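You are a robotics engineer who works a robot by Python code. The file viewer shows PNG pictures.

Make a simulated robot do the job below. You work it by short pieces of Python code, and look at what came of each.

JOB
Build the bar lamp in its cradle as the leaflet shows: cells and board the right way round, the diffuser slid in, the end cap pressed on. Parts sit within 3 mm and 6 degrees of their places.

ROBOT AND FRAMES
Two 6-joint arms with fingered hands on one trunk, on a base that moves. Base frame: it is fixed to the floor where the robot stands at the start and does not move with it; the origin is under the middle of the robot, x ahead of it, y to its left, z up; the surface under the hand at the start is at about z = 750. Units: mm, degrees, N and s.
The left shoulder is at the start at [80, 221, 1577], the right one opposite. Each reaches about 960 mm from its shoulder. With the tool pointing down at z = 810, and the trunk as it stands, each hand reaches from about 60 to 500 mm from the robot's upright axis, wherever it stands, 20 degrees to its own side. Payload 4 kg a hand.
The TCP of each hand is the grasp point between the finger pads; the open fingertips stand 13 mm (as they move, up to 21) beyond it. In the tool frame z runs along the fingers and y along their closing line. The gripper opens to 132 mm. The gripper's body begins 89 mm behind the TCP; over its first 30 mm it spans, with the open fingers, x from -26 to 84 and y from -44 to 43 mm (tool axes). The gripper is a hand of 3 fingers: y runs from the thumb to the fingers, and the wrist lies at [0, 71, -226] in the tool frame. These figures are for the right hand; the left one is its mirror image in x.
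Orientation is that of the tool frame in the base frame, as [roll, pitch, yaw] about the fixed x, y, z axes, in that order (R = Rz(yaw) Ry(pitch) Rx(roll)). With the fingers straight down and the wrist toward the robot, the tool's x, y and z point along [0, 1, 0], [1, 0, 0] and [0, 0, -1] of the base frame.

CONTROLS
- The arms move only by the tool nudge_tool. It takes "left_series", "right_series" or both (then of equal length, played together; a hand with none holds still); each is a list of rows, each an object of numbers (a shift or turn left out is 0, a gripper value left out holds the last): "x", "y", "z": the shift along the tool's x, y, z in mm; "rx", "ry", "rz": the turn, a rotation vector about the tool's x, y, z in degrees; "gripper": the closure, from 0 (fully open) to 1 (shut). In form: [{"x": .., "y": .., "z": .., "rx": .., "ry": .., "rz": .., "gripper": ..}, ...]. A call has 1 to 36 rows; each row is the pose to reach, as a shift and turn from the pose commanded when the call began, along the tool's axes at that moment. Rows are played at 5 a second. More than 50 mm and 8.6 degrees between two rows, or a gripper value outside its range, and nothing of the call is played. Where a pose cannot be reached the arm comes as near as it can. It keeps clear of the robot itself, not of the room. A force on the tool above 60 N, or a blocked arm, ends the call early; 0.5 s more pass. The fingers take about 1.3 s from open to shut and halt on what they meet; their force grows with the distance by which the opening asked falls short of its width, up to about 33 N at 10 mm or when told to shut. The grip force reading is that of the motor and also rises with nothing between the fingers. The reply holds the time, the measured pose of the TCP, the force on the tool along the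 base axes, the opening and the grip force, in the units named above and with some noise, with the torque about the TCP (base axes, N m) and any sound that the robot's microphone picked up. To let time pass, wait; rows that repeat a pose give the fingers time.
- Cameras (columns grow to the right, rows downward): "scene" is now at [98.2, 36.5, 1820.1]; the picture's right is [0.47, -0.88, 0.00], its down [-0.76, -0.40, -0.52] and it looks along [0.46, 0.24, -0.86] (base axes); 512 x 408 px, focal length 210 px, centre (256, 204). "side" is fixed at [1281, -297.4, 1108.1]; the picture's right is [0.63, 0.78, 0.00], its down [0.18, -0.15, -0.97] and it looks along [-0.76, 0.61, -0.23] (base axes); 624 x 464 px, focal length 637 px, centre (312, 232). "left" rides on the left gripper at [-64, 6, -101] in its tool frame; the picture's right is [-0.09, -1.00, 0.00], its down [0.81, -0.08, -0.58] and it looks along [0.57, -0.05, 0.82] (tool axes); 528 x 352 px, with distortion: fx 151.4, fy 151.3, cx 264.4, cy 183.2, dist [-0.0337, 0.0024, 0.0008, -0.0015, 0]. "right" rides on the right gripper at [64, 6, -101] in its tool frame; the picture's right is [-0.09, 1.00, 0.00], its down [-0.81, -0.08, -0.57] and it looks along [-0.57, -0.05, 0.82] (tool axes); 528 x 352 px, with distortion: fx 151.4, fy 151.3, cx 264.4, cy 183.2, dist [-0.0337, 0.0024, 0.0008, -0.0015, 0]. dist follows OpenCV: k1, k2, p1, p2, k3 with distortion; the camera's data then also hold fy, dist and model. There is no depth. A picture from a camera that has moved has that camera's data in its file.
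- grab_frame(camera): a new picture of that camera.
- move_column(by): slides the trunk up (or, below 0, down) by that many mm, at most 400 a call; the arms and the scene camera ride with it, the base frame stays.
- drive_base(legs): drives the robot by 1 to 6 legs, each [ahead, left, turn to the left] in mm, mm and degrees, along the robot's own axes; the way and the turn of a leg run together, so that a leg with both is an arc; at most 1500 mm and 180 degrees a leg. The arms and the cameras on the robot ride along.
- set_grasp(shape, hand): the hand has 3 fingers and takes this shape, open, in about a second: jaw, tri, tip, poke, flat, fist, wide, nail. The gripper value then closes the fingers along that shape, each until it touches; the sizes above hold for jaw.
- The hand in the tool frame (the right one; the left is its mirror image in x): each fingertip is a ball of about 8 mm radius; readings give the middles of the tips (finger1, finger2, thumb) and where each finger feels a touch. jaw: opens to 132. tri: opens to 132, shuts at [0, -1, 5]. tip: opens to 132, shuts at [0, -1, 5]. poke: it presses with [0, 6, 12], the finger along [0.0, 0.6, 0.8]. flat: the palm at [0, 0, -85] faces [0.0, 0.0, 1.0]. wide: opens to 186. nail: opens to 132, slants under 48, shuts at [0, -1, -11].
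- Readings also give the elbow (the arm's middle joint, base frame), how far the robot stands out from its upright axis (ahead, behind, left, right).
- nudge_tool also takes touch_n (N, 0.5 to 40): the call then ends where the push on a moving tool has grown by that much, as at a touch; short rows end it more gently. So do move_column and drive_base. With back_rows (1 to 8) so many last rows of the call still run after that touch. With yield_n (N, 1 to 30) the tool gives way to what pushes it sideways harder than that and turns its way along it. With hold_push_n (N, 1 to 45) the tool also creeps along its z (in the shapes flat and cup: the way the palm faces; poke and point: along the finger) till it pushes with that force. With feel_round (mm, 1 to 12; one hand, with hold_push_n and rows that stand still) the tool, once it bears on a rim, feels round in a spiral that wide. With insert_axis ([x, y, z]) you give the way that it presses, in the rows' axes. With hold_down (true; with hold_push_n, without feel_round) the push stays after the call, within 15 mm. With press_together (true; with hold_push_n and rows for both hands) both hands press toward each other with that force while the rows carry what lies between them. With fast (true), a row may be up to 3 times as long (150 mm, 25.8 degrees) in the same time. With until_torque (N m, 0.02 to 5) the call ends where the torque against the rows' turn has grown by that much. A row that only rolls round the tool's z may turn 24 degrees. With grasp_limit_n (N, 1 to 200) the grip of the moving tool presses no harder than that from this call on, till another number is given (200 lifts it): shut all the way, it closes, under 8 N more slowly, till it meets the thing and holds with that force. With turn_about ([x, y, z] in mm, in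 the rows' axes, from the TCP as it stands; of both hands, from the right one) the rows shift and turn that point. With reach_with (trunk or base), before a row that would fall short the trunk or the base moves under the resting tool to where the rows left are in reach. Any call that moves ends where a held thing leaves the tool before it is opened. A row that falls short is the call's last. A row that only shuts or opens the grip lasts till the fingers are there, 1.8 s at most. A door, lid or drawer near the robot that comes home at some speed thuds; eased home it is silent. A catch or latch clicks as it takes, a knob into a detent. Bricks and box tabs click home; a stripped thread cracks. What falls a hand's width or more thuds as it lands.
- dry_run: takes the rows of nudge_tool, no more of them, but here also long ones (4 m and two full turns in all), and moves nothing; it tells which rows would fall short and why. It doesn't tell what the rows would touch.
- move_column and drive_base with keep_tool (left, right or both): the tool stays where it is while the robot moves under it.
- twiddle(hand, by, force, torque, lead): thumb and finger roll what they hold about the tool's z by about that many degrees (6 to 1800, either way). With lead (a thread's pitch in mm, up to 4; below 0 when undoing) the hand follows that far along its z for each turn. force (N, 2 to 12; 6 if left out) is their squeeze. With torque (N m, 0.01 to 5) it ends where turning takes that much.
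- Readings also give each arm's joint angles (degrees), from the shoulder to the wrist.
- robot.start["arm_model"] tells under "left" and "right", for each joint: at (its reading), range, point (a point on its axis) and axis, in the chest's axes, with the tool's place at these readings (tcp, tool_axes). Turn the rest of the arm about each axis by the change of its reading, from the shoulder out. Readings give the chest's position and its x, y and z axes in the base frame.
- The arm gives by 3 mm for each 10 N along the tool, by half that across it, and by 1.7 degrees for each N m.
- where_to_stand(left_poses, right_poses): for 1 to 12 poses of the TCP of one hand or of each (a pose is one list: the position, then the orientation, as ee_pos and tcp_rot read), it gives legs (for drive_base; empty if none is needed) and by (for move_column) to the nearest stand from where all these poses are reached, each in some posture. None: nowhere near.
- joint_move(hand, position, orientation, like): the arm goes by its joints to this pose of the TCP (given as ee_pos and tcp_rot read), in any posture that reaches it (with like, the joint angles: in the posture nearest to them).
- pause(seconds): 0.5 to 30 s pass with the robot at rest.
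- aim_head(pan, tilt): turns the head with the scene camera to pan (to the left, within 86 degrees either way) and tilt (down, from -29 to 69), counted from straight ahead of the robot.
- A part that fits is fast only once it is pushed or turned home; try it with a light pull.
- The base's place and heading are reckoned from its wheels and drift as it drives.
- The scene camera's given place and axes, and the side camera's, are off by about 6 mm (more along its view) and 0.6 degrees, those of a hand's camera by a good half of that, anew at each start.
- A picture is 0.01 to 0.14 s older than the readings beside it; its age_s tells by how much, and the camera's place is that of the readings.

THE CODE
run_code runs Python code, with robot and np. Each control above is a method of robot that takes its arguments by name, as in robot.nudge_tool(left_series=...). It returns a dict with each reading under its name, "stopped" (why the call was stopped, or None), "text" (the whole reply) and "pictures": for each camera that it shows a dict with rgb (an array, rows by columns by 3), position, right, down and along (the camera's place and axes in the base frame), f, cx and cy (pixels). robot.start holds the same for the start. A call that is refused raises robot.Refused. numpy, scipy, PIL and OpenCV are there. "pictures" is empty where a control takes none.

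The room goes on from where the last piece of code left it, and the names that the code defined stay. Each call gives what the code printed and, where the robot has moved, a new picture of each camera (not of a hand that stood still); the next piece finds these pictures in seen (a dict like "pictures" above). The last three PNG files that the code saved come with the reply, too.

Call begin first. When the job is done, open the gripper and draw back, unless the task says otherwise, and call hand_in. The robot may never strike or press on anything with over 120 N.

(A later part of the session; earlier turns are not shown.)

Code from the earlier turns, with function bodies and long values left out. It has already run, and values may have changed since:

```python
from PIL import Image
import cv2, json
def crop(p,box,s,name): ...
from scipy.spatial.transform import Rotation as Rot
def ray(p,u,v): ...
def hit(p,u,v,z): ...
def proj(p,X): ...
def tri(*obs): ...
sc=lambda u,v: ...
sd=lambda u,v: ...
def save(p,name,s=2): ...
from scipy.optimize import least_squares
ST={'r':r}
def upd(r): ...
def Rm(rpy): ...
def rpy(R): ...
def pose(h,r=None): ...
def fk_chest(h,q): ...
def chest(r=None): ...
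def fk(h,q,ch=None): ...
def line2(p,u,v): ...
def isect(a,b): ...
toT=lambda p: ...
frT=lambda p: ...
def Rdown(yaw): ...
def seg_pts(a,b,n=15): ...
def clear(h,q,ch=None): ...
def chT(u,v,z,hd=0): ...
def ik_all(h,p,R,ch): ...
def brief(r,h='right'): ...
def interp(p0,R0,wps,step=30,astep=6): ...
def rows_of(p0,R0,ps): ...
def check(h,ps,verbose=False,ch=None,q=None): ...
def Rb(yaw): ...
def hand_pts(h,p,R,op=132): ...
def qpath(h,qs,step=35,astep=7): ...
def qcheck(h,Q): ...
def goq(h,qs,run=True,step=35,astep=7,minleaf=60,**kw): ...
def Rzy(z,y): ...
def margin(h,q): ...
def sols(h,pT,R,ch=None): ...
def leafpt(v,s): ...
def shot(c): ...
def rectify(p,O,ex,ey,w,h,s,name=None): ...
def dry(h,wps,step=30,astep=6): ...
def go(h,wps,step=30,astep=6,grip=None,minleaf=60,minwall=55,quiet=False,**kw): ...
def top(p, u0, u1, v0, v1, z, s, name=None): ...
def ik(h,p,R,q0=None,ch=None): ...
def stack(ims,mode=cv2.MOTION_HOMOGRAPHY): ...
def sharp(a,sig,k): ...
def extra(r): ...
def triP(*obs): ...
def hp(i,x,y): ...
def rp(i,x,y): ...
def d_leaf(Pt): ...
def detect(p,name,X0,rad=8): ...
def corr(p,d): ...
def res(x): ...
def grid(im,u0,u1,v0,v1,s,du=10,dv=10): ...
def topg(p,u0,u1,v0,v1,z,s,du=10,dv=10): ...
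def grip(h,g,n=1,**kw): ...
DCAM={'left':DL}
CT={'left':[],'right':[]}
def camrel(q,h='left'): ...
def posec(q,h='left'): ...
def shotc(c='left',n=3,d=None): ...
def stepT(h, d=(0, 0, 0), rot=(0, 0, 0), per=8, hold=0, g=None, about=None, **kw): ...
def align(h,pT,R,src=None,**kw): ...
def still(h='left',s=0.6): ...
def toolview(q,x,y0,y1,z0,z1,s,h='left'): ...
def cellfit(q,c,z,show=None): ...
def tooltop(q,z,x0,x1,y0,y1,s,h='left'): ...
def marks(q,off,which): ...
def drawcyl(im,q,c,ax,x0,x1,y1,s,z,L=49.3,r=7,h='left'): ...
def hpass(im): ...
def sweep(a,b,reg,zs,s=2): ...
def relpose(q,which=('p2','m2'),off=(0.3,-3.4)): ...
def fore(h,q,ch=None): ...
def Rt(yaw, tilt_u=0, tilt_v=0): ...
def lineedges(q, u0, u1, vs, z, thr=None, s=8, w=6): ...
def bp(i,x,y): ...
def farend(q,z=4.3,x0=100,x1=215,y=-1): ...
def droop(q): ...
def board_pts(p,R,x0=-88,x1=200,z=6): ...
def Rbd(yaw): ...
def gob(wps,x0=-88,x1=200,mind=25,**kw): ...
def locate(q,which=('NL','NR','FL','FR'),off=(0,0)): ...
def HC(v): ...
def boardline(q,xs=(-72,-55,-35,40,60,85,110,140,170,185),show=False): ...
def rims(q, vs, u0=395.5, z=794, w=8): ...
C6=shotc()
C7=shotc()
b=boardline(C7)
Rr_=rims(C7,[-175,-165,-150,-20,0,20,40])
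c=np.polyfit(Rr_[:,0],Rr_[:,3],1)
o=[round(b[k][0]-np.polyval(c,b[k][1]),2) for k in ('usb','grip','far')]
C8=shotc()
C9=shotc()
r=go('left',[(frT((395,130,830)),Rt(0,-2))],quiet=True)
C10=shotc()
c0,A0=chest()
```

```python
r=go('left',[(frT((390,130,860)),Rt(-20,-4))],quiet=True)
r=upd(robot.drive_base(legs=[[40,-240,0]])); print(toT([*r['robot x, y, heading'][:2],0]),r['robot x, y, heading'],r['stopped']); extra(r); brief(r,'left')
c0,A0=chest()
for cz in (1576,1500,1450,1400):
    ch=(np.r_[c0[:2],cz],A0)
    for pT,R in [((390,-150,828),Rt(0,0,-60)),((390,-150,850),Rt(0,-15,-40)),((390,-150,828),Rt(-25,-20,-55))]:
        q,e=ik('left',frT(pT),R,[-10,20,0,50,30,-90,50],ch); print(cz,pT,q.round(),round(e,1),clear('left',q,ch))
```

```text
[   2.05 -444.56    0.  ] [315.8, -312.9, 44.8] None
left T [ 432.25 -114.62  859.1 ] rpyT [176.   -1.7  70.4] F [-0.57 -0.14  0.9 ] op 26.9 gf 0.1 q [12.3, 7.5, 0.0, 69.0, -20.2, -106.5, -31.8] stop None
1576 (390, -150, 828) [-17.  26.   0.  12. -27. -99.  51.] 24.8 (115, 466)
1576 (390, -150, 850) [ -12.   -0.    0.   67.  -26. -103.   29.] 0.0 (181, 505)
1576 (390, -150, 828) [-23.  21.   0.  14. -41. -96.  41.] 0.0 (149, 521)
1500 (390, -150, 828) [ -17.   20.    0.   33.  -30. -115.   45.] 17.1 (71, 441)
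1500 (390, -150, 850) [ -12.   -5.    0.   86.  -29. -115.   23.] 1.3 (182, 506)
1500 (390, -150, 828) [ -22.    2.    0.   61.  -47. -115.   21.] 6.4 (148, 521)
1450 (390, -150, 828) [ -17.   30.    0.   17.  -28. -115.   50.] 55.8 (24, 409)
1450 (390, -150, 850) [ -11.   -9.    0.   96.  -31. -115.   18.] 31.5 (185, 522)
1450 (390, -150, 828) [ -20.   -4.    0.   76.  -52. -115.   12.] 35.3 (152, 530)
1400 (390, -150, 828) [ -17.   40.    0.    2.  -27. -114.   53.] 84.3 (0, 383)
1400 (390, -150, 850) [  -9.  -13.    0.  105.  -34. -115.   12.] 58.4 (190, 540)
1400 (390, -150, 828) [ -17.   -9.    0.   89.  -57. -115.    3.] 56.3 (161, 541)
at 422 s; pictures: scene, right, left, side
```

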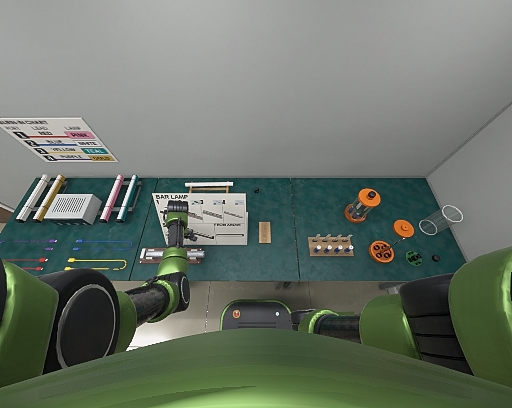

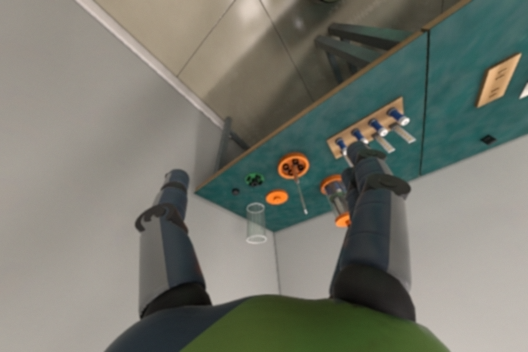

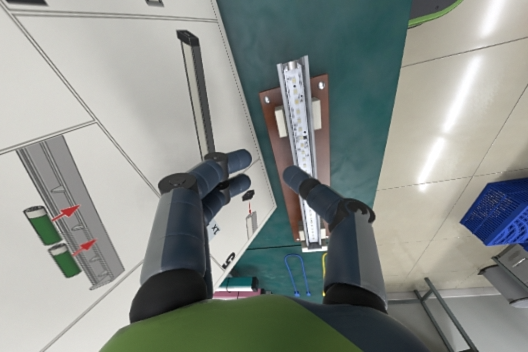

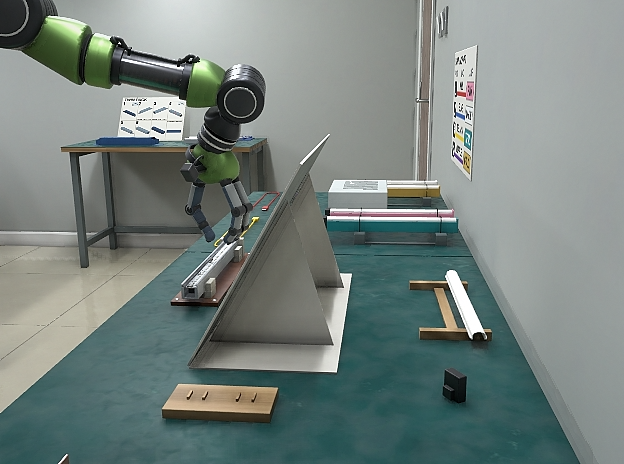

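```python
def spheres(h,p,R,op):
    s=-1 if h=='left' else 1; w=op/2+8
    L=[(x,w,6,11) for x in (-12,12)]+[(0,-w,5,11)]+[(x,max(w,34),-14,11) for x in (-12,12)]+[(x,max(w-10,48),-42,12) for x in (-12,12)]+[(0,-max(w-10,52),-36,12),(0,-max(w,34),-14,11),(0,0,-112,47),(s*68,6,-103,22),(-s*34,0,-110,22),(0,15,-160,42),(0,45,-195,46),(0,71,-226,58)]
    L=np.array(L,float); return toT(p+L[:,:3]@R.T),L[:,3]
BOX=[((380,-186,750),(412,112,795)),((358,-165,750),(432,146,757)),((370,100,750),(422,128,804)),((370,-145,750),(420,-110,784)),((372,65,750),(422,100,784)),((455,-522,750),(578,-458,766))]
def obst(h,p,R,op,extra_boxes=()):
    X,rad=spheres(h,p,R,op); d=np.minimum(X[:,2]-750,d_leaf(X)); d=np.minimum(d,900-X[:,0])
    for lo,hi in list(BOX)+list(extra_boxes): d=np.minimum(d,np.linalg.norm(np.maximum(0,np.maximum(np.array(lo)-X,X-np.array(hi))),axis=1))
    return float((d-rad).min())
def camT(h):
    if CT[h]: return np.mean([c[0] for c in CT[h]],0),Rot.from_matrix([c[1] for c in CT[h]]).mean().as_matrix()
    p,R=pose(h,robot.start); c=robot.start['pictures'][h]; return R.T@(c['position']-p),R.T@np.array([c['right'],c['down'],c['along']]).T
def findview(h,cam,tgt,n=400,boxes=(),seed=0,mind=12,ch=None,cols=130,rows=(30,135)):
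    rng=np.random.default_rng(seed); t,M=camT(h); out=[]; q0=np.array(ST['r'][h+'_joint angles'])
    d=frT(np.array(tgt,float)-cam); d/=np.linalg.norm(d)
    for i in range(n):
        c=np.array([rng.uniform(-cols,cols)/151,(rng.uniform(*rows)-183)/151,1]); c/=np.linalg.norm(c); e=M@c
        R0=Rot.align_vectors([d],[e])[0].as_matrix(); R=Rot.from_rotvec(d*rng.uniform(0,2*np.pi)).as_matrix()@R0
        p=frT(cam)-R@t; o=obst(h,p,R,ST['r'][h+'_opening'],boxes)
        if o<mind: continue
        q,err=ik(h,p,R,q0,ch)
        if err>0.5 or margin(h,q)<5 or q[3]<22 or q[1]<-15 or clear(h,q,ch)[0]<70: continue
        out.append((np.abs(q-q0).sum()-2*min(o,30),q,p,R,o))
    return sorted(out,key=lambda a:a[0])
C11=shotc(); Q,t,th,e=locate(C11,('NR','FR','NL'),off=(2,-3)); print(th,e,[Q@HC(v)+t for v in (105,-183.5)])
M0=np.r_[Q@HC(-183.5)+t,789]
V=findview('left',M0+[0,-95,30],M0,n=1500)
for v in V[:5]: print(v[1].round(),toT(v[2]).round(),toT(v[3][:,2]).round(2),round(v[4]))
```

```text
-0.2496206726203127 [[ 0.06  0.19]
 [-0.14  0.38]
 [ 0.08 -0.57]] [array([397.91, 103.11]), array([ 394.84, -185.38])]
[-13.  17.   0.  29.   0. -90.  85.] [ 311. -191.  800.] [-0.33  0.74 -0.59] 27
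[-11.  13.   0.  36.   1. -90.  77.] [ 317. -189.  787.] [-0.27  0.69 -0.68] 15
[-11.  14.   0.  35.  -1. -91.  73.] [ 322. -186.  787.] [-0.25  0.68 -0.69] 12
[-12.  16.   0.  30.   3. -90.  84.] [ 306. -197.  796.] [-0.37  0.69 -0.62] 23
[-13.  18.   0.  28.  -2. -91.  80.] [ 317. -186.  799.] [-0.3   0.74 -0.6 ] 20
at 423 s; pictures: scene, side
```

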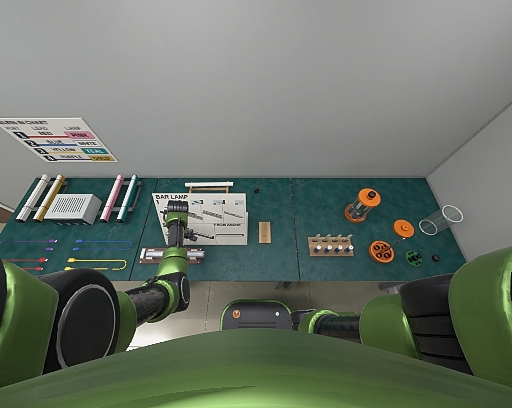

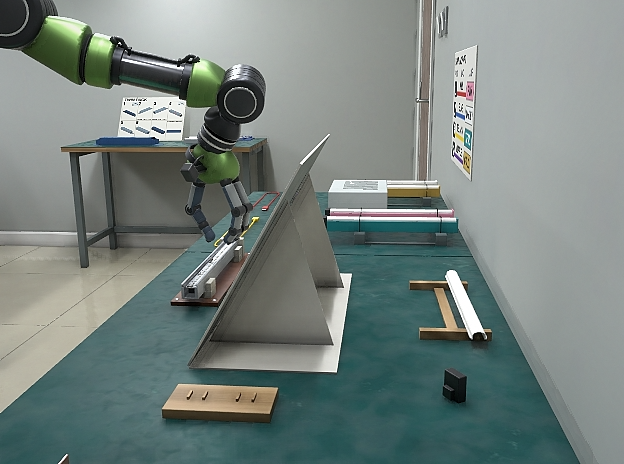

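```python
def goq2(h,qs,boxes=(),mind=10,minleaf=60,step=30,astep=6,run=True,**kw):
    Q=qpath(h,qs,step,astep); F=[fk(h,q)[:2] for q in Q]; op=ST['r'][h+'_opening']
    o=min(obst(h,p,R,op,boxes) for p,R in F); cl=np.min([clear(h,q) for q in Q],0); print('n',len(Q),'obst',round(o),'arm',cl)
    if not run: return o
    assert o>=mind and cl[0]>=minleaf and cl[1]>=60
    p0,R0,_=fk(h,ST['r'][h+'_joint angles'])
    while F:
        part,F=F[:24],F[24:]; rows=rows_of(p0,R0,part)
        d=robot.dry_run(**{h+'_series':rows}); assert 'would fall short' not in d['text'],d['text']
        r=upd(robot.nudge_tool(**{h+'_series':rows},**kw)); p0,R0=part[-1]
        if r['stopped']: break
    brief(r,h); extra(r); return r
v=V[0]; qm,e=ik('left',v[2]+frT([0,0,55]),v[3],v[1])
r=goq2('left',[qm,v[1]])
def face(q,v,u0,u1,z0,z1,s): return rectify(q,(u0,v,z1),(1,0,0),(0,0,-1),u1-u0,z1-z0,s)
MS=[shotc()]
for d in [(3,8,-3),(-2,5,-4),(-3,3,0),(1,0,-3),(2,0,2),(1,0,1)]:
    p,R=pose('left'); assert obst('left',p+frT(d),R,27)>8
    stepT('left',d,rot=(0,np.random.uniform(-1,1),0),per=4,touch_n=3); MS.append(shotc())
print(toT(MS[-1]['position']))
ims=[face(q,M0[1],M0[0]-22,M0[0]+22,762,802,24) for q in MS[1:]]
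im=sharp(stack(ims,cv2.MOTION_HOMOGRAPHY),12,1.2)
Image.fromarray(grid(im,762,802,-22,22,24,2,2)).save('a.png')
```

```text
n 19 obst 26 arm [122 430]
left T [ 310.91 -190.71  799.7 ] rpyT [145.3 -44.4 159.3] F [-0.57  0.14  0.1 ] op 26.9 gf 0.2 q [-13.3, 16.9, 0.0, 28.9, 0.3, -90.4, 84.9] stop None
[ 397.62 -262.37  811.36]
at 436 s; pictures: scene, left, side, a.png
```

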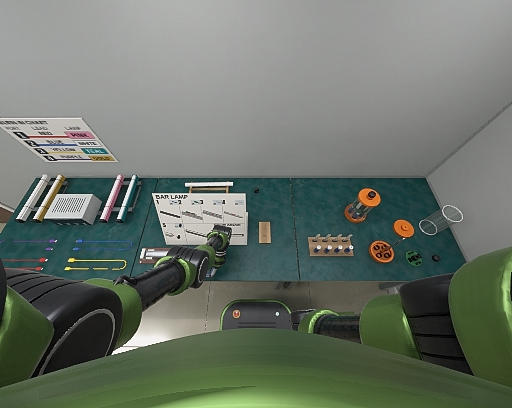

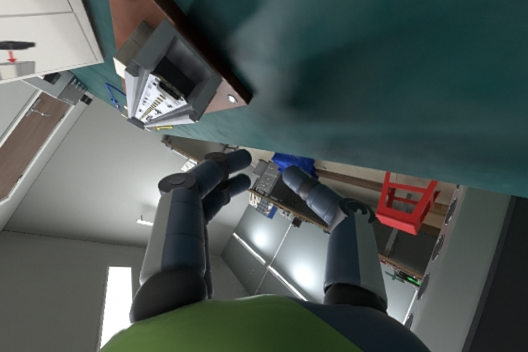

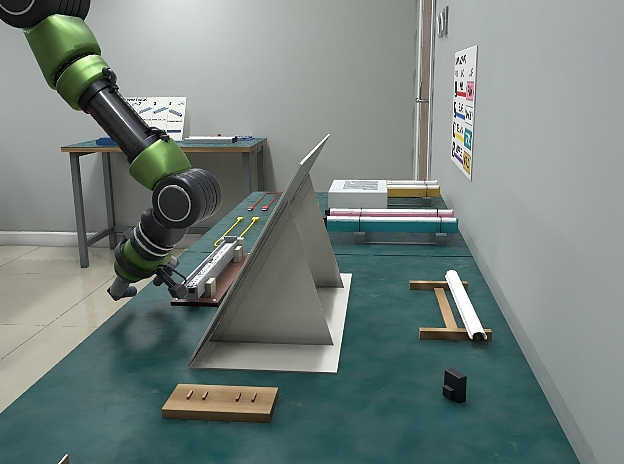

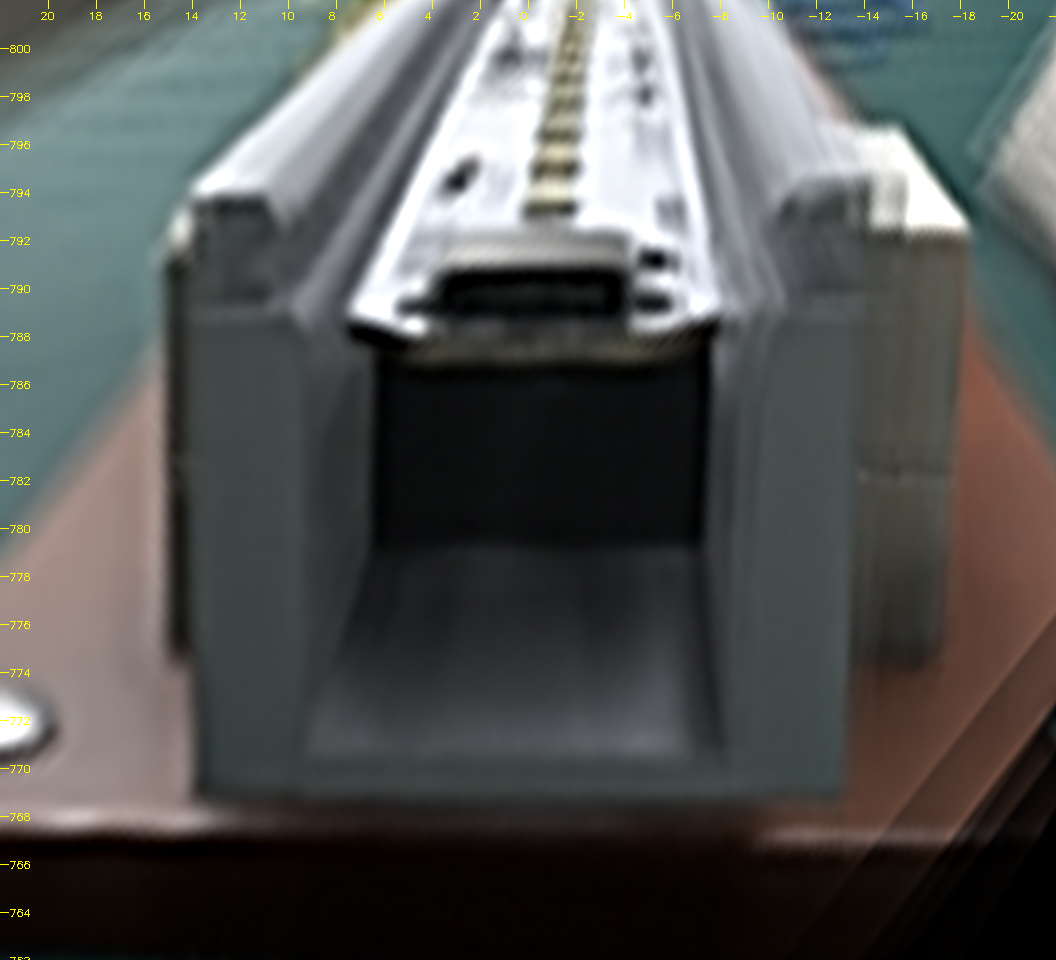

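```python
for cam in ([-70,-45,15],[-80,-25,20],[-60,-60,25],[-70,-40,35]):
    V=findview('left',M0+cam,M0+[-12,0,0],n=1200,cols=200,rows=(25,140))
    print(cam,len(V))
    for v in V[:2]: print(v[1].round(),toT(v[2]).round(),toT(v[3][:,2]).round(2),round(v[4]))
    if V: break
```

```text
[-70, -45, 15] 87
[-32.   5.   0.  23. -70. -87.  79.] [ 390. -144.  865.] [0.8  0.6  0.02] 29
[-25.   5.   0.  33. -47. -92.  67.] [ 355. -115.  837.] [ 0.47  0.85 -0.23] 26
at 436 s; pictures: none, as the robot has not moved
```

```python
v=V[1]; p,R=pose('left'); q1,e=ik('left',p+frT([-10,0,45]),R); q2,e2=ik('left',v[2]+frT([0,0,25]),v[3],v[1]); print(e,e2)
r=goq2('left',[q1,q2,v[1]])
MT=[shotc()]
for d in [(2,3,-2),(-2,2,-2),(3,0,0),(0,-2,1),(1,1,2)]:
    p,R=pose('left'); assert obst('left',p+frT(d),R,27)>8
    stepT('left',d,rot=(np.random.uniform(-1,1),0,0),per=4,touch_n=3); MT.append(shotc())
print(toT(MT[-1]['position']))
ims=[rectify(q,(M0[0]-13.6,M0[1]+35,806),(0,-1,0),(0,0,-1),65,42,18) for q in MT]
Image.fromarray(grid(sharp(stack(ims),10,1.2),764,806,-30,35,18,2,5)).save('a.png')
```

```text
4.3254530686181833e-13 2.837776704852372e-13
n 16 obst 26 arm [125 478]
left T [ 354.83 -113.7   836.6 ] rpyT [125.2 -66.3 118.1] F [ 0.07 -0.21  0.1 ] op 26.9 gf 0.0 q [-24.8, 5.1, 0.0, 33.1, -47.5, -92.0, 66.9] stop None
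[ 328.18 -225.01  799.75]
at 448 s; pictures: scene, left, side, a.png
```

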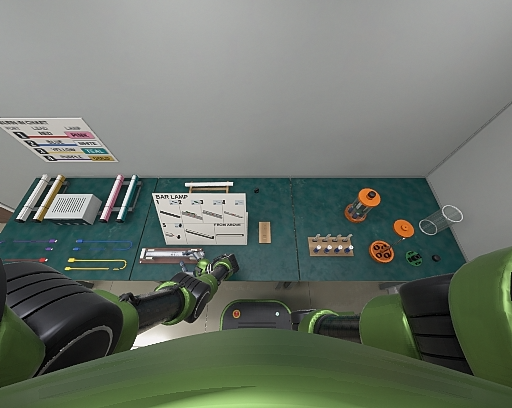

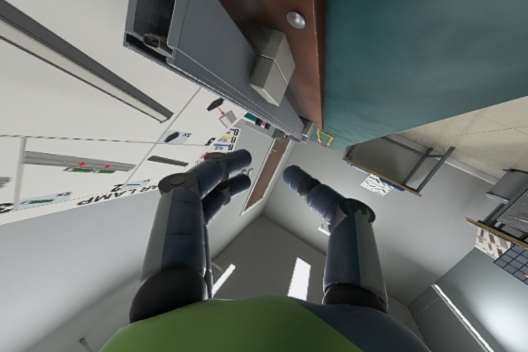

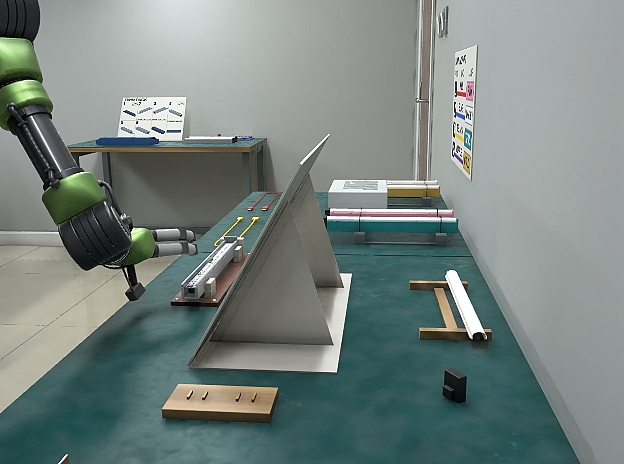

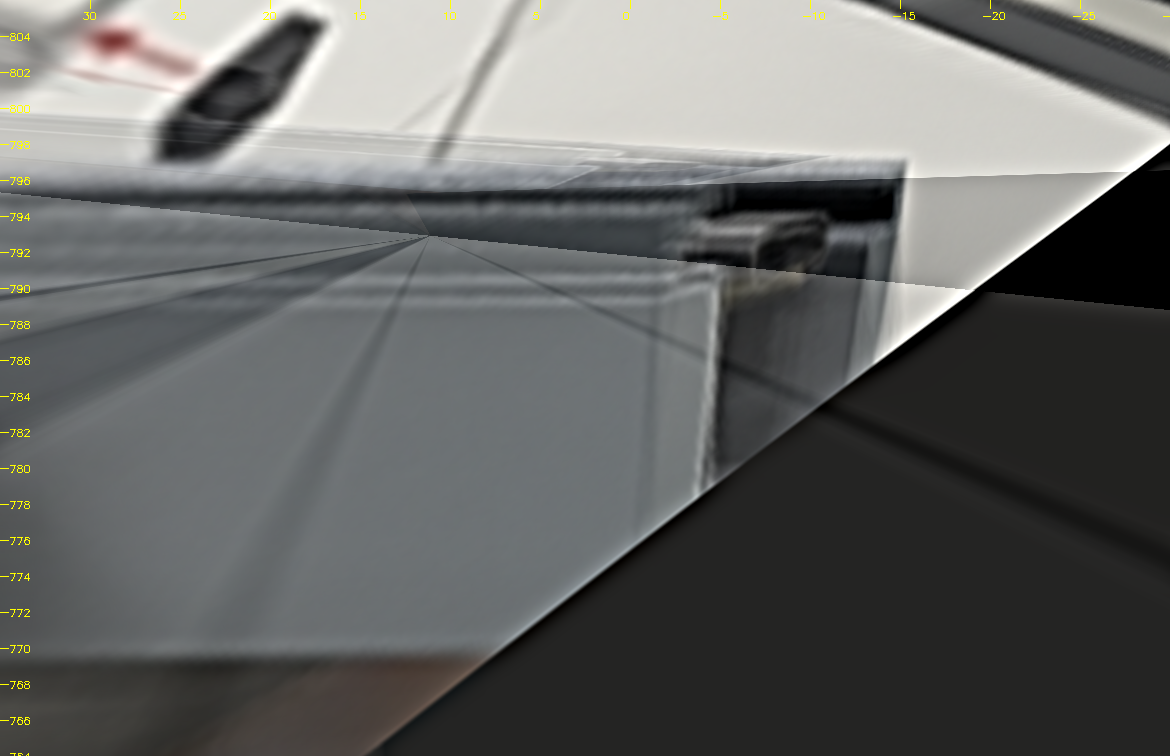

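```python
ims=[rectify(q,(M0[0]-13.6,M0[1]+20,802),(0,-1,0),(0,0,-1),40,20,16) for q in MT]
Image.fromarray(np.vstack([np.hstack([grid(sharp(ims[i+j].astype(np.float32),8,0.8),782,802,-20,20,16,2,5) for j in (0,1)]) for i in (0,2,4)])).save('a.png')
```

```text
at 448 s; pictures: a.png
```

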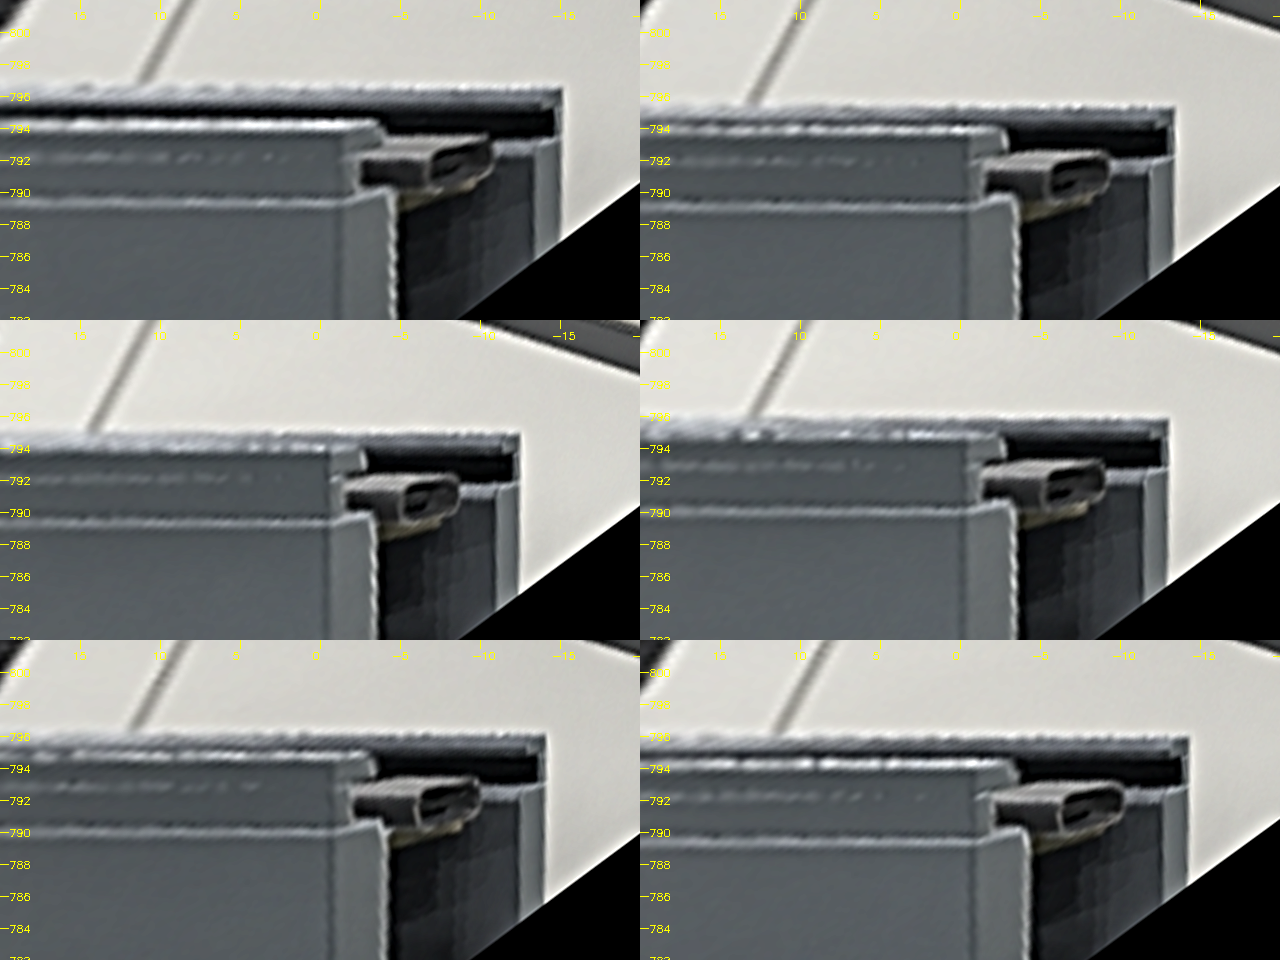

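```python
p,R=pose('left'); q1,e=ik('left',p+frT([-10,0,50]),R); q2,e2=ik('left',frT((420,-110,850)),Rdown(-70),[0,0,0,70,-35,-90,-70]); print(e,e2,q1,q2)
r=goq2('left',[q1,q2])
REF=[shotc()]
for pT,yw in [((430,-130,830),-90),((440,-40,830),-90),((420,30,840),-100)]:
    go('left',[(frT(pT),Rdown(yw))],quiet=True); REF.append(shotc())
Image.fromarray(np.vstack([topg(q,355,435,-200,150,788,3.7) for q in REF])).save('a.png')
q3,e=ik('left',frT((400,200,1000)),Rt(-60,-25),[50,0,0,90,-30,-80,-90]); print(q3,e)
r=goq2('left',[q3])
```

```text
1.133963855706947e-12 2.732164196082257e-13 [ -24.09   -5.23    0.     57.04  -49.41 -101.28   55.96] [  8.05   2.     0.    72.61 -38.96 -85.87 -71.05]
n 21 obst 9 arm [155 466]
Traceback (most recent call last):
  File "code85", line 3, in <module>
    r=goq2('left',[q1,q2])
  File "code81", line 6, in goq2
    assert o>=mind and cl[0]>=minleaf and cl[1]>=60
           ^^^^^^^^^^^^^^^^^^^^^^^^^^^^^^^^^^^^^^^^
AssertionError
at 448 s; pictures: none, as the robot has not moved
```

```python
q2,e2=ik('left',frT((385,-110,880)),Rdown(-70),[0,0,0,70,-35,-90,-70]); print(e2,q2)
r=goq2('left',[q1,q2])
REF=[]
for pT,yw in [((420,-110,850),-70),((430,-130,830),-90),((440,-40,830),-90),((420,30,840),-100)]:
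    go('left',[(frT(pT),Rdown(yw))],quiet=True); REF.append(shotc())
Image.fromarray(np.vstack([topg(q,355,435,-200,150,788,3.7) for q in REF])).save('a.png')
q3,e=ik('left',frT((400,200,1000)),Rt(-60,-25),[50,0,0,90,-30,-80,-90]); print(q3,e)
r=goq2('left',[q3])
```

```text
1.1897286191818754e-12 [  8.88  -5.01   0.    85.52 -38.98 -89.94 -75.39]
n 21 obst 23 arm [195 501]
left T [ 388.63 -107.48  876.5 ] rpyT [-179.8    0.    20.3] F [ 0.42 -0.28  0.4 ] op 26.9 gf 0.1 q [8.8, -5.1, 0.0, 85.6, -39.3, -90.0, -75.0] stop None
[  54.87   10.23    0.     87.13  -18.49  -68.83 -104.75] 1.2616414890558703e-12
n 9 obst 45 arm [172 496]
left T [402.41 200.75 998.4 ] rpyT [167.  -21.1  32.1] F [-0.49  0.21 -0.1 ] op 26.9 gf 0.0 q [54.8, 10.3, 0.0, 87.1, -18.4, -69.0, -105.2] stop None
at 462 s; pictures: scene, left, side, a.png
```

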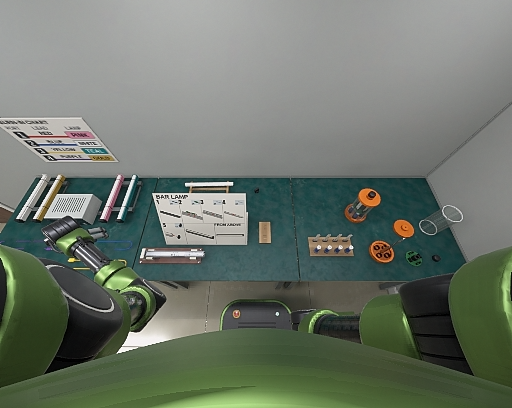

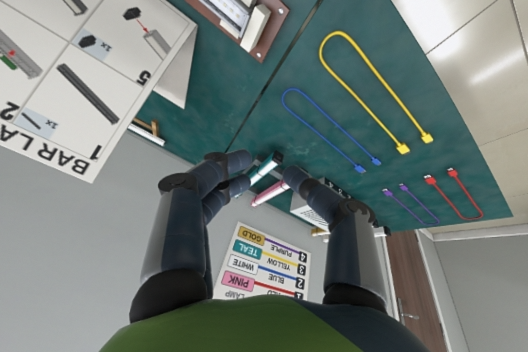

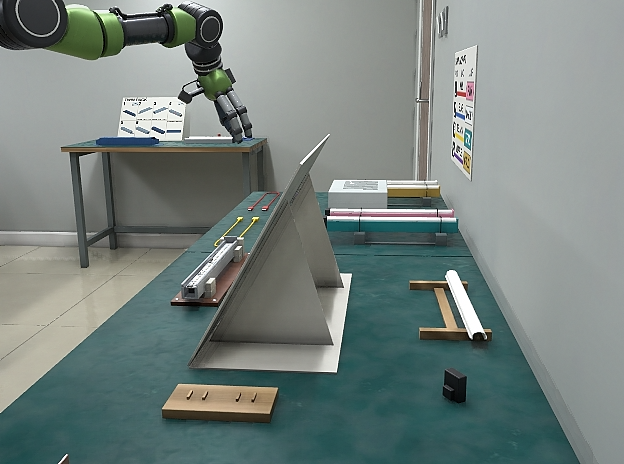

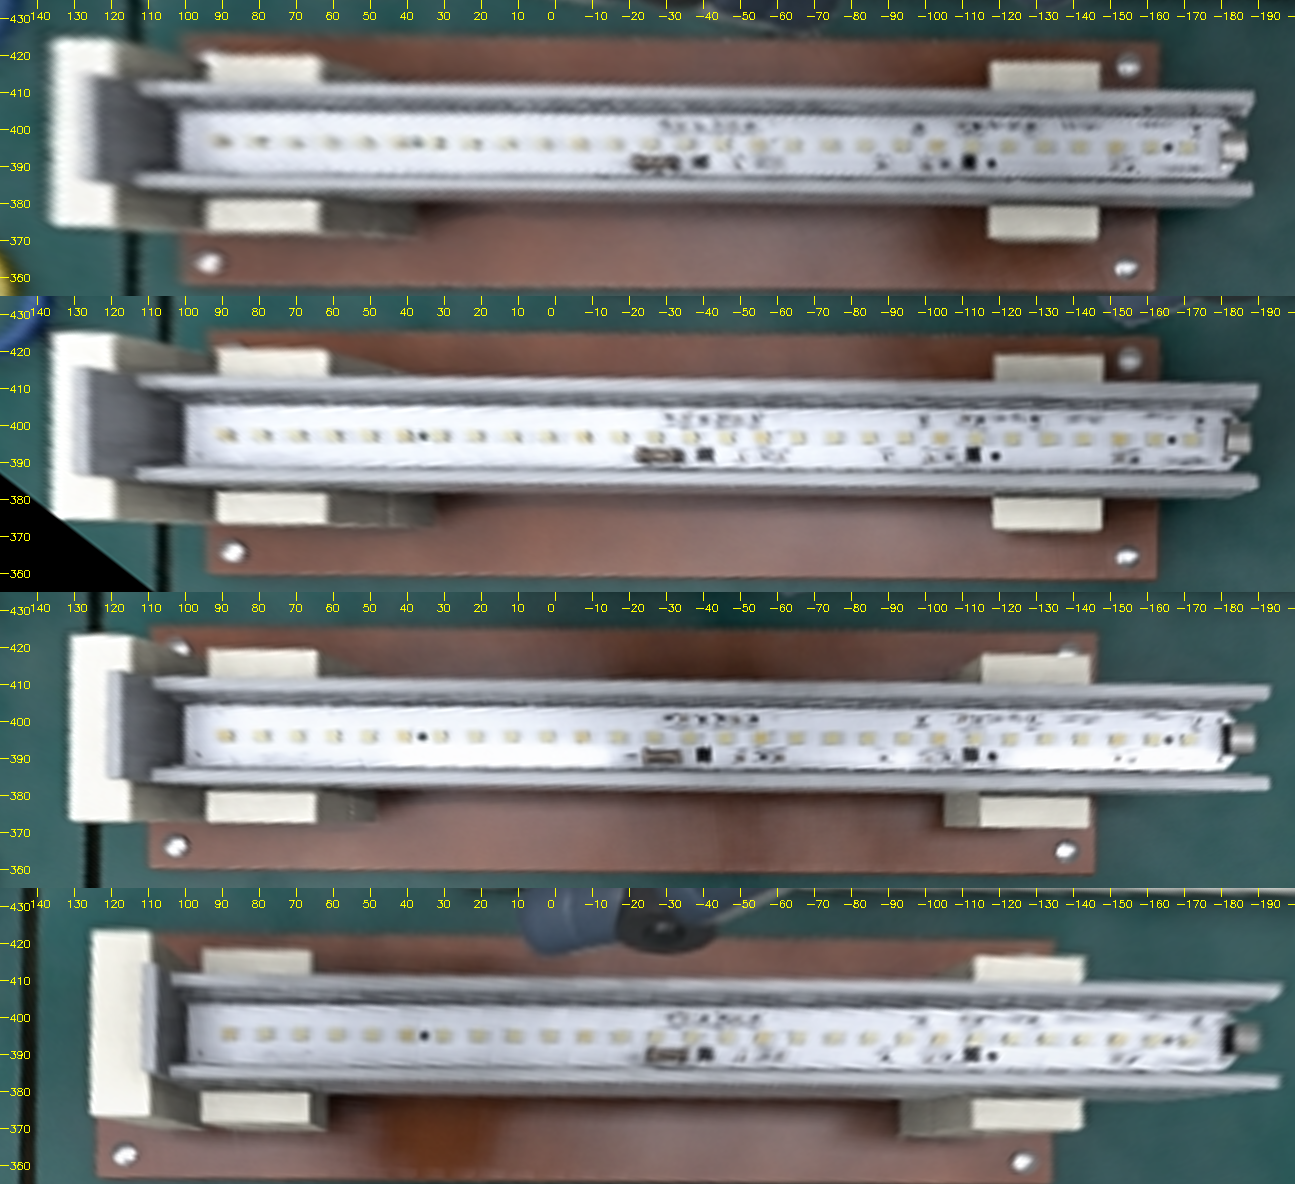

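```python
r=grip('right',0.8)
qa,e=ik('right',frT((420,-600,1020)),Rdown(130),[0,-10,0,110,-30,-80,-120]); print(qa,e)
r=goq2('right',[[40,-19,0,128,-15,-74,-140],qa])
r=upd(robot.move_column(by=-110)); brief(r,'right'); brief(r,'left')
RC=[]
for pT,yw in [((385,-300,870),150),((385,-170,840),180),((390,-100,840),180),((420,-150,840),135),((430,-150,835),90),((380,-190,850),45)]:
    try:
        r=go('right',[(frT(pT),Rdown(yw))]); RC.append(shotc('right',d=np.zeros(6)))
    except AssertionError as ex: print('skip',pT,yw,ex)
Image.fromarray(np.vstack([topg(q,355,435,-200,150,788,3.5) for q in RC])).save('a.png')
```

```text
[ -22.36   -8.53    0.    112.66  -37.75  -89.9  -112.65] 3.0351249565316595e-13
n 20 obst 230 arm [323 504]
right T [ 426.39 -598.64 1018.5 ] rpyT [ 179.9   -0.4 -140. ] F [-0.14 -0.28 -0.9 ] op 25.3 gf 0.0 q [-22.1, -8.2, 0.0, 112.3, -37.6, -89.8, -112.8] stop None
right T [ 425.11 -598.92  907.1 ] rpyT [ 179.9   -0.3 -140. ] F [0.07 0.35 0.7 ] op 25.3 gf 0.1 q [-22.1, -8.2, 0.0, 112.4, -37.6, -89.9, -112.8] stop None
left T [402.41 200.75 888.  ] rpyT [166.9 -21.1  32.1] F [ 0.49  0.78 -0.6 ] op 26.9 gf 0.1 q [54.8, 10.2, 0.0, 87.2, -18.4, -68.9, -105.2] stop None
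{'err': 0.0, 'leaf': 214, 'wall': 505, 'dq': 5, 'q': [-59.0, 14.0, 0.0, 80.0, -40.0, -92.0, -94.0], 'hleaf': 74, 'hu': 472}
right T [ 386.93 -298.54  870.2 ] rpyT [-179.7   -0.1 -119.9] F [ 0.64 -0.35 -0.2 ] op 25.3 gf 0.1 q [-58.7, 13.9, 0.0, 80.3, -40.2, -92.3, -93.8] stop None
{'err': 0.0, 'leaf': 211, 'wall': 547, 'dq': 7, 'q': [-65.0, 30.0, 0.0, 51.0, -39.0, -67.0, -104.0], 'hleaf': 74, 'hu': 439}
right T [ 383.61 -169.49  842.5 ] rpyT [179.9   0.3 -90.3] F [0.57 1.13 0.3 ] op 25.3 gf 0.0 q [-64.8, 28.6, 0.0, 53.6, -38.9, -67.8, -104.3] stop None
{'err': 11.2, 'leaf': 208, 'wall': 547, 'dq': 15, 'q': [-67.0, 51.0, 0.0, 12.0, -46.0, -54.0, -88.0], 'hleaf': 69, 'hu': 436}
skip (390, -100, 840) 180 {'err': np.float64(11.2), 'leaf': np.int64(208), 'wall': np.int64(547), 'dq': 15, 'q': array([-67.,  51.,   0.,  12., -46., -54., -88.]), 'hleaf': 69, 'hu': 436}
{'err': 25.7, 'leaf': 189, 'wall': 519, 'dq': 17, 'q': [-63.0, 52.0, 0.0, 12.0, -38.0, -78.0, -59.0], 'hleaf': 35, 'hu': 471}
skip (420, -150, 840) 135 {'err': np.float64(25.7), 'leaf': np.int64(189), 'wall': np.int64(519), 'dq': 17, 'q': array([-63.,  52.,   0.,  12., -38., -78., -59.]), 'hleaf': 35, 'hu': 471}
{'err': 59.7, 'leaf': 186, 'wall': 511, 'dq': 14, 'q': [-59.0, 53.0, 0.0, 12.0, -19.0, -94.0, -27.0], 'hleaf': 34, 'hu': 461}
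skip (430, -150, 835) 90 {'err': np.float64(59.7), 'leaf': np.int64(186), 'wall': np.int64(511), 'dq': 14, 'q': array([-59.,  53.,   0.,  12., -19., -94., -27.]), 'hleaf': 34, 'hu': 461}
{'err': 20.9, 'leaf': 195, 'wall': 492, 'dq': 9, 'q': [-56.0, 52.0, 0.0, 12.0, 7.0, -102.0, 10.0], 'hleaf': 69, 'hu': 437}
skip (380, -190, 850) 45 {'err': np.float64(20.9), 'leaf': np.int64(195), 'wall': np.int64(492), 'dq': 9, 'q': array([ -56.,   52.,    0.,   12.,    7., -102.,   10.]), 'hleaf': 69, 'hu': 437}
at 477 s; pictures: scene, right, left, side, a.png
```

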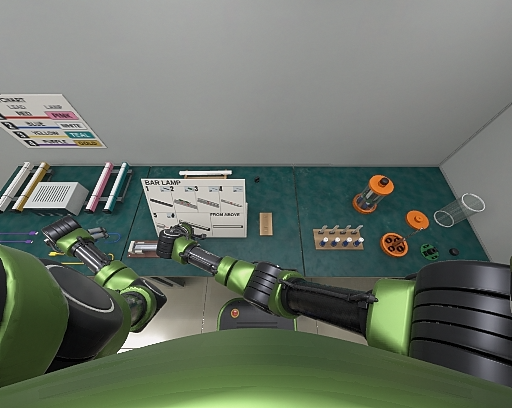

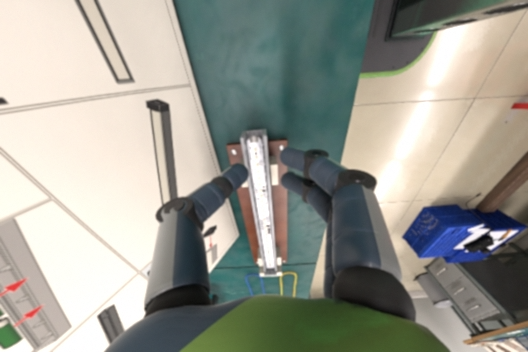

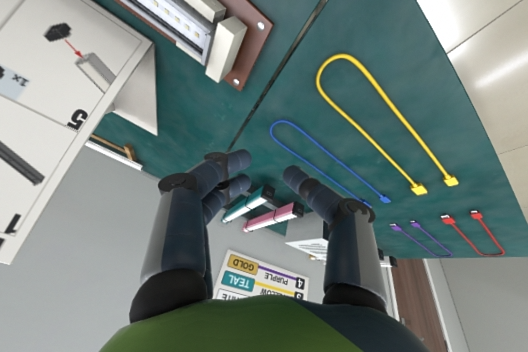

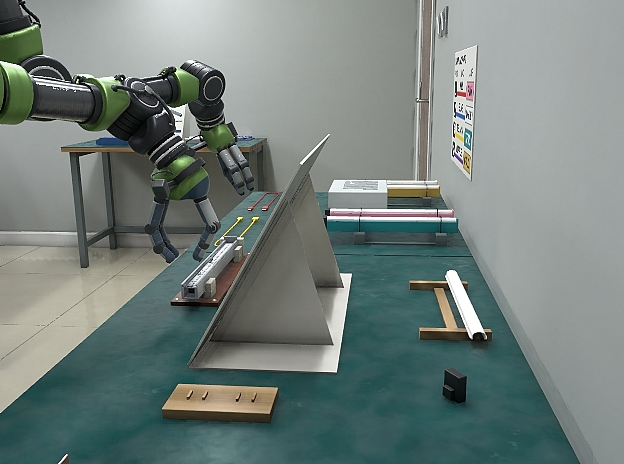

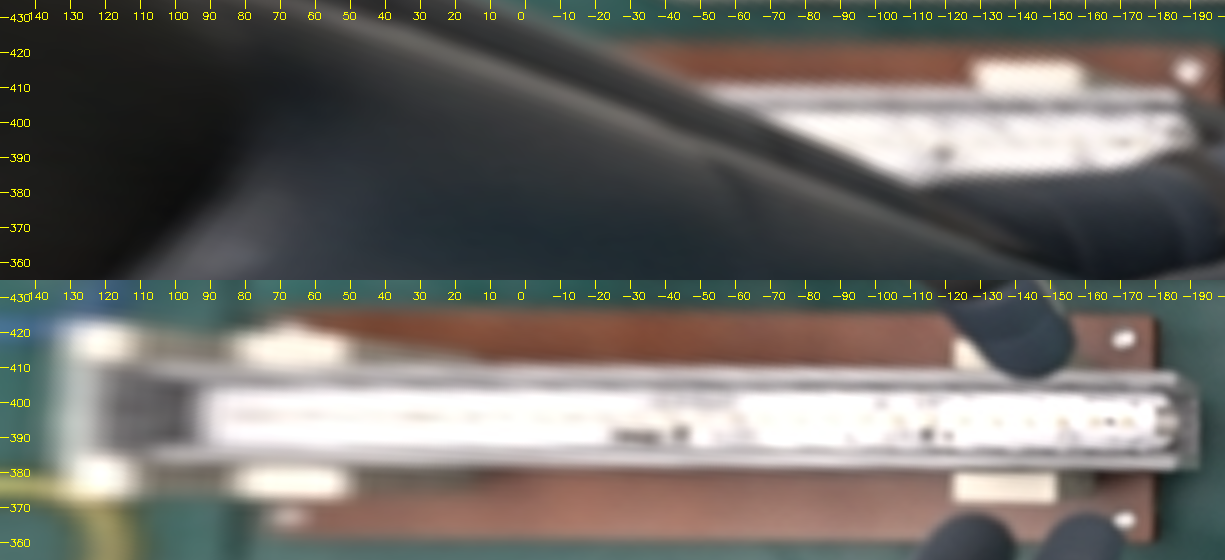

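```python
r=upd(robot.move_column(by=-90,keep_tool='both')); brief(r,'right'); brief(r,'left'); extra(r)
for pT,yw in [((385,-100,835),180),((415,-140,835),135),((420,-160,835),95),((385,-130,840),160)]:
    try:
        r=go('right',[(frT(pT),Rdown(yw))],quiet=True); RC.append(shotc('right',d=np.zeros(6)))
    except AssertionError as ex: print('skip',pT,yw,ex)
RC=RC[1:]
GF=dict(dot1=(395.2,-165.3,788.1),ic1=(391.4,-112.2,788.8),ic2=(391.4,-41,788.8),dot2=(396,35,788.1),NR=(361.5,-155.5,758),FR=(425.5,-156,758),NL=(365,134,758))
def darkspot(p,X0,rad=3.5):
    X=np.array(X0,float); s=6
    for rd in (rad+1,rad,rad):
        im=top(p,X[0]-12,X[0]+12,X[1]-12,X[1]+12,X[2],s).astype(float); g=im.mean(2)
        gy,gx=np.mgrid[:g.shape[0],:g.shape[1]]; U=X[0]+12-(gy+.5)/s; V=X[1]+12-(gx+.5)/s
        win=(np.abs(U-X[0])<min(rd,3))&(np.abs(V-X[1])<rd); lo=g[win].min(); hi=np.percentile(g[win],80); w=np.clip((lo+hi)/2-g,0,None)*win
        X=np.array([(w*U).sum()/w.sum(),(w*V).sum()/w.sum(),X[2]])
    return X,im
det=lambda q,n,X:(detect(q,n,X,rad=6) if n[0] in 'NF' else darkspot(q,X))
tiles=[];OB={}
for i,q in enumerate(REF+RC):
    row=[]
    for n in GF:
        X,im=det(q,n,GF[n]); im=im.astype(np.uint8).copy(); cv2.circle(im,(72,72),2,(0,255,0),-1); row.append(im[12:132,12:132]); OB[i,n]=X
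    tiles.append(np.hstack(row))
Image.fromarray(np.vstack(tiles)).save('a.png')
```

```text
right T [ 384.67 -170.7   843.5 ] rpyT [179.9   0.3 -89.9] F [-0.42  0.42  0.5 ] op 25.3 gf 0.1 q [-64.8, 26.6, 0.0, 71.8, -35.9, -80.4, -114.9] stop None
left T [401.42 201.03 888.  ] rpyT [167.1 -21.1  32. ] F [ 0.57 -0.28  0.2 ] op 26.9 gf 0.2 q [54.7, 12.0, 0.0, 100.0, -17.4, -82.7, -109.7] stop None
skip (420, -160, 835) 95 {'err': np.float64(14.5), 'leaf': np.int64(167), 'wall': np.int64(500), 'dq': 13, 'q': array([ -60.,   59.,    0.,   12.,  -22., -102.,  -34.]), 'hleaf': 38, 'hu': 463}
at 486 s; pictures: scene, right, side, a.png
```

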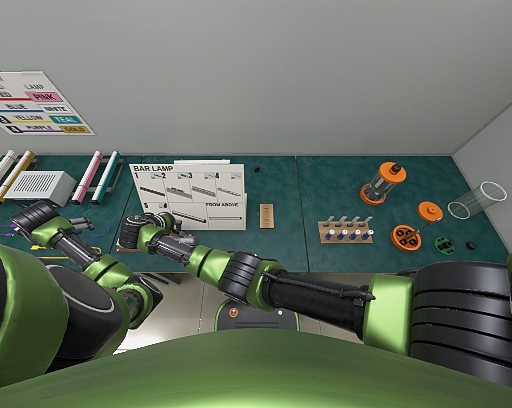

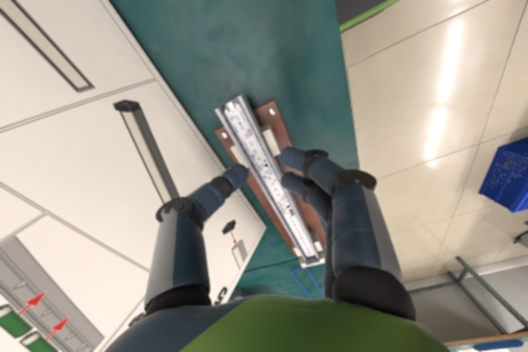

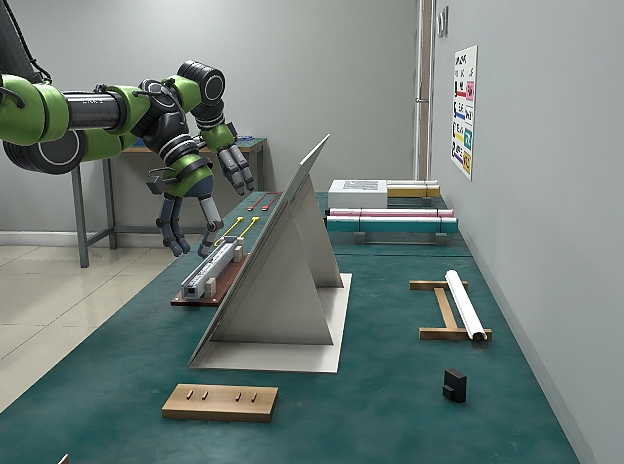

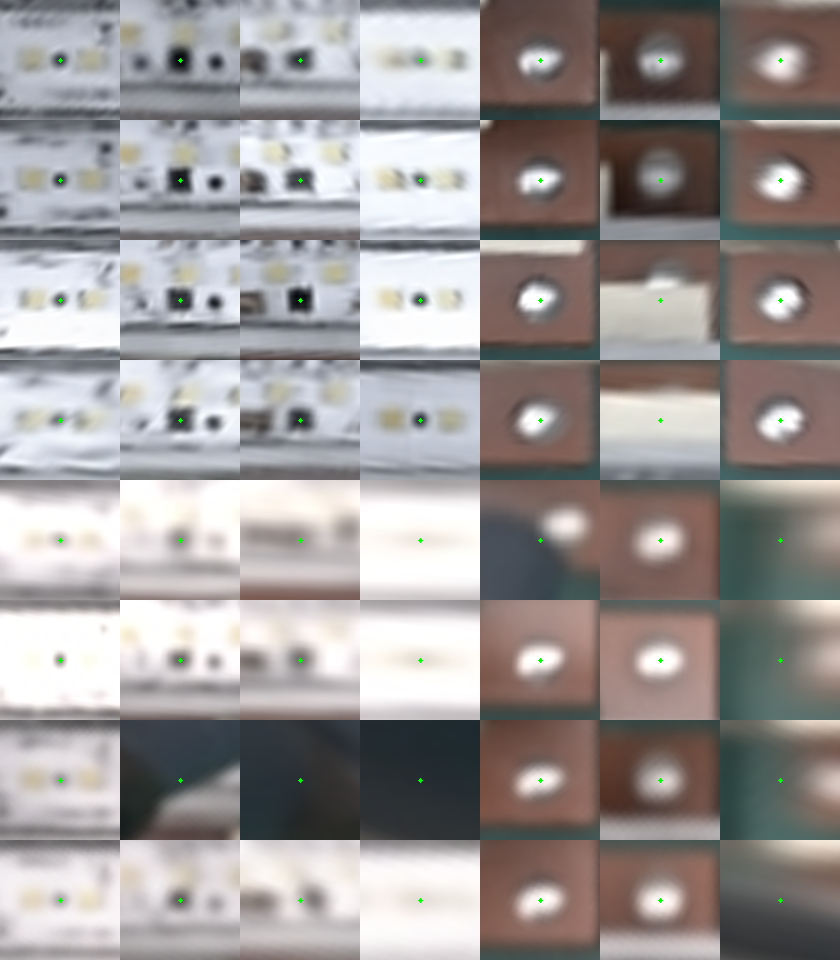

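```python
use={0:'dot1 ic1 ic2 dot2 NR FR NL',1:'dot1 ic1 ic2 dot2 NR NL',2:'dot1 ic1 ic2 dot2 NR NL',3:'dot1 ic1 ic2 dot2 NR NL',4:'dot1 ic1 FR',5:'dot1 ic1 ic2 NR FR',6:'dot1 NR FR',7:'dot1 ic1 NR FR'}
ALL=REF+RC; gn=list(GF)
O2=[(i,n,proj(ALL[i],frT(OB[i,n]))[0]) for i in use for n in use[i].split()]
def res2(x):
    d=x[:6];X=x[6:27].reshape(7,3);nz=x[27:].reshape(-1,6)
    ps=[corr(p,(d if i>=4 else 0)+nz[i]) for i,p in enumerate(ALL)]
    r=[(proj(ps[i],frT(X[gn.index(n)]))[0]-uv)/0.25 for i,n,uv in O2]
    return np.r_[np.ravel(r),d[:3]/4,d[3:]/0.45,(nz/[.7,.7,.6,.1,.1,.1]).ravel(),(X[:,2]-[GF[n][2] for n in gn])/0.4]
s2=least_squares(res2,np.r_[np.zeros(6),np.ravel(list(GF.values())),np.zeros(48)],loss='soft_l1')
DR=s2.x[:6]; print(DR,np.sqrt(np.diag(np.linalg.inv(s2.jac.T@s2.jac)))[:6]); GX=dict(zip(gn,s2.x[6:27].reshape(7,3))); print(GX); print('rms',np.sqrt(np.mean((s2.fun[:2*len(O2)]*.25)**2)))
DCAM['right']=DR
for q in RC:
    q2=corr(q,DR); camrel(q2,'right')
print(camT('right')[0])
q2=corr(RC[1],DR); Image.fromarray(np.vstack([topg(q2,355,435,-200,150,788,3.5),tooltop(q2,5,-40,40,-40,40,3.5,'right').repeat(1,1)[:, :280].__array__().copy() if False else topg(REF[2],355,435,-200,150,788,3.5)])).save('a.png')
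Image.fromarray(tooltop(q2,5,-40,40,-40,40,8,'right')).save('b.png'); print(q2['r']['right_fingertips'])
```

```text
[-0.82  2.6  -3.35  0.09  0.13  0.23] [1.08 1.02 0.8  0.28 0.29 0.21]
{'dot1': array([ 394.99, -166.11,  788.16]), 'ic1': array([ 391.15, -112.6 ,  788.29]), 'ic2': array([391.08, -40.46, 788.45]), 'dot2': array([396.02,  35.62, 788.23]), 'NR': array([ 363.16, -157.24,  758.17]), 'FR': array([ 426.84, -157.92,  758.03]), 'NL': array([365.  , 133.11, 758.16])}
rms 0.06630051291859088
[  64.43    5.87 -104.26]
[[12.8, 20.7, 5.7], [-12.1, 20.2, 4.9], [-0.4, -22.3, 4.7]]
at 486 s; pictures: a.png, b.png
```

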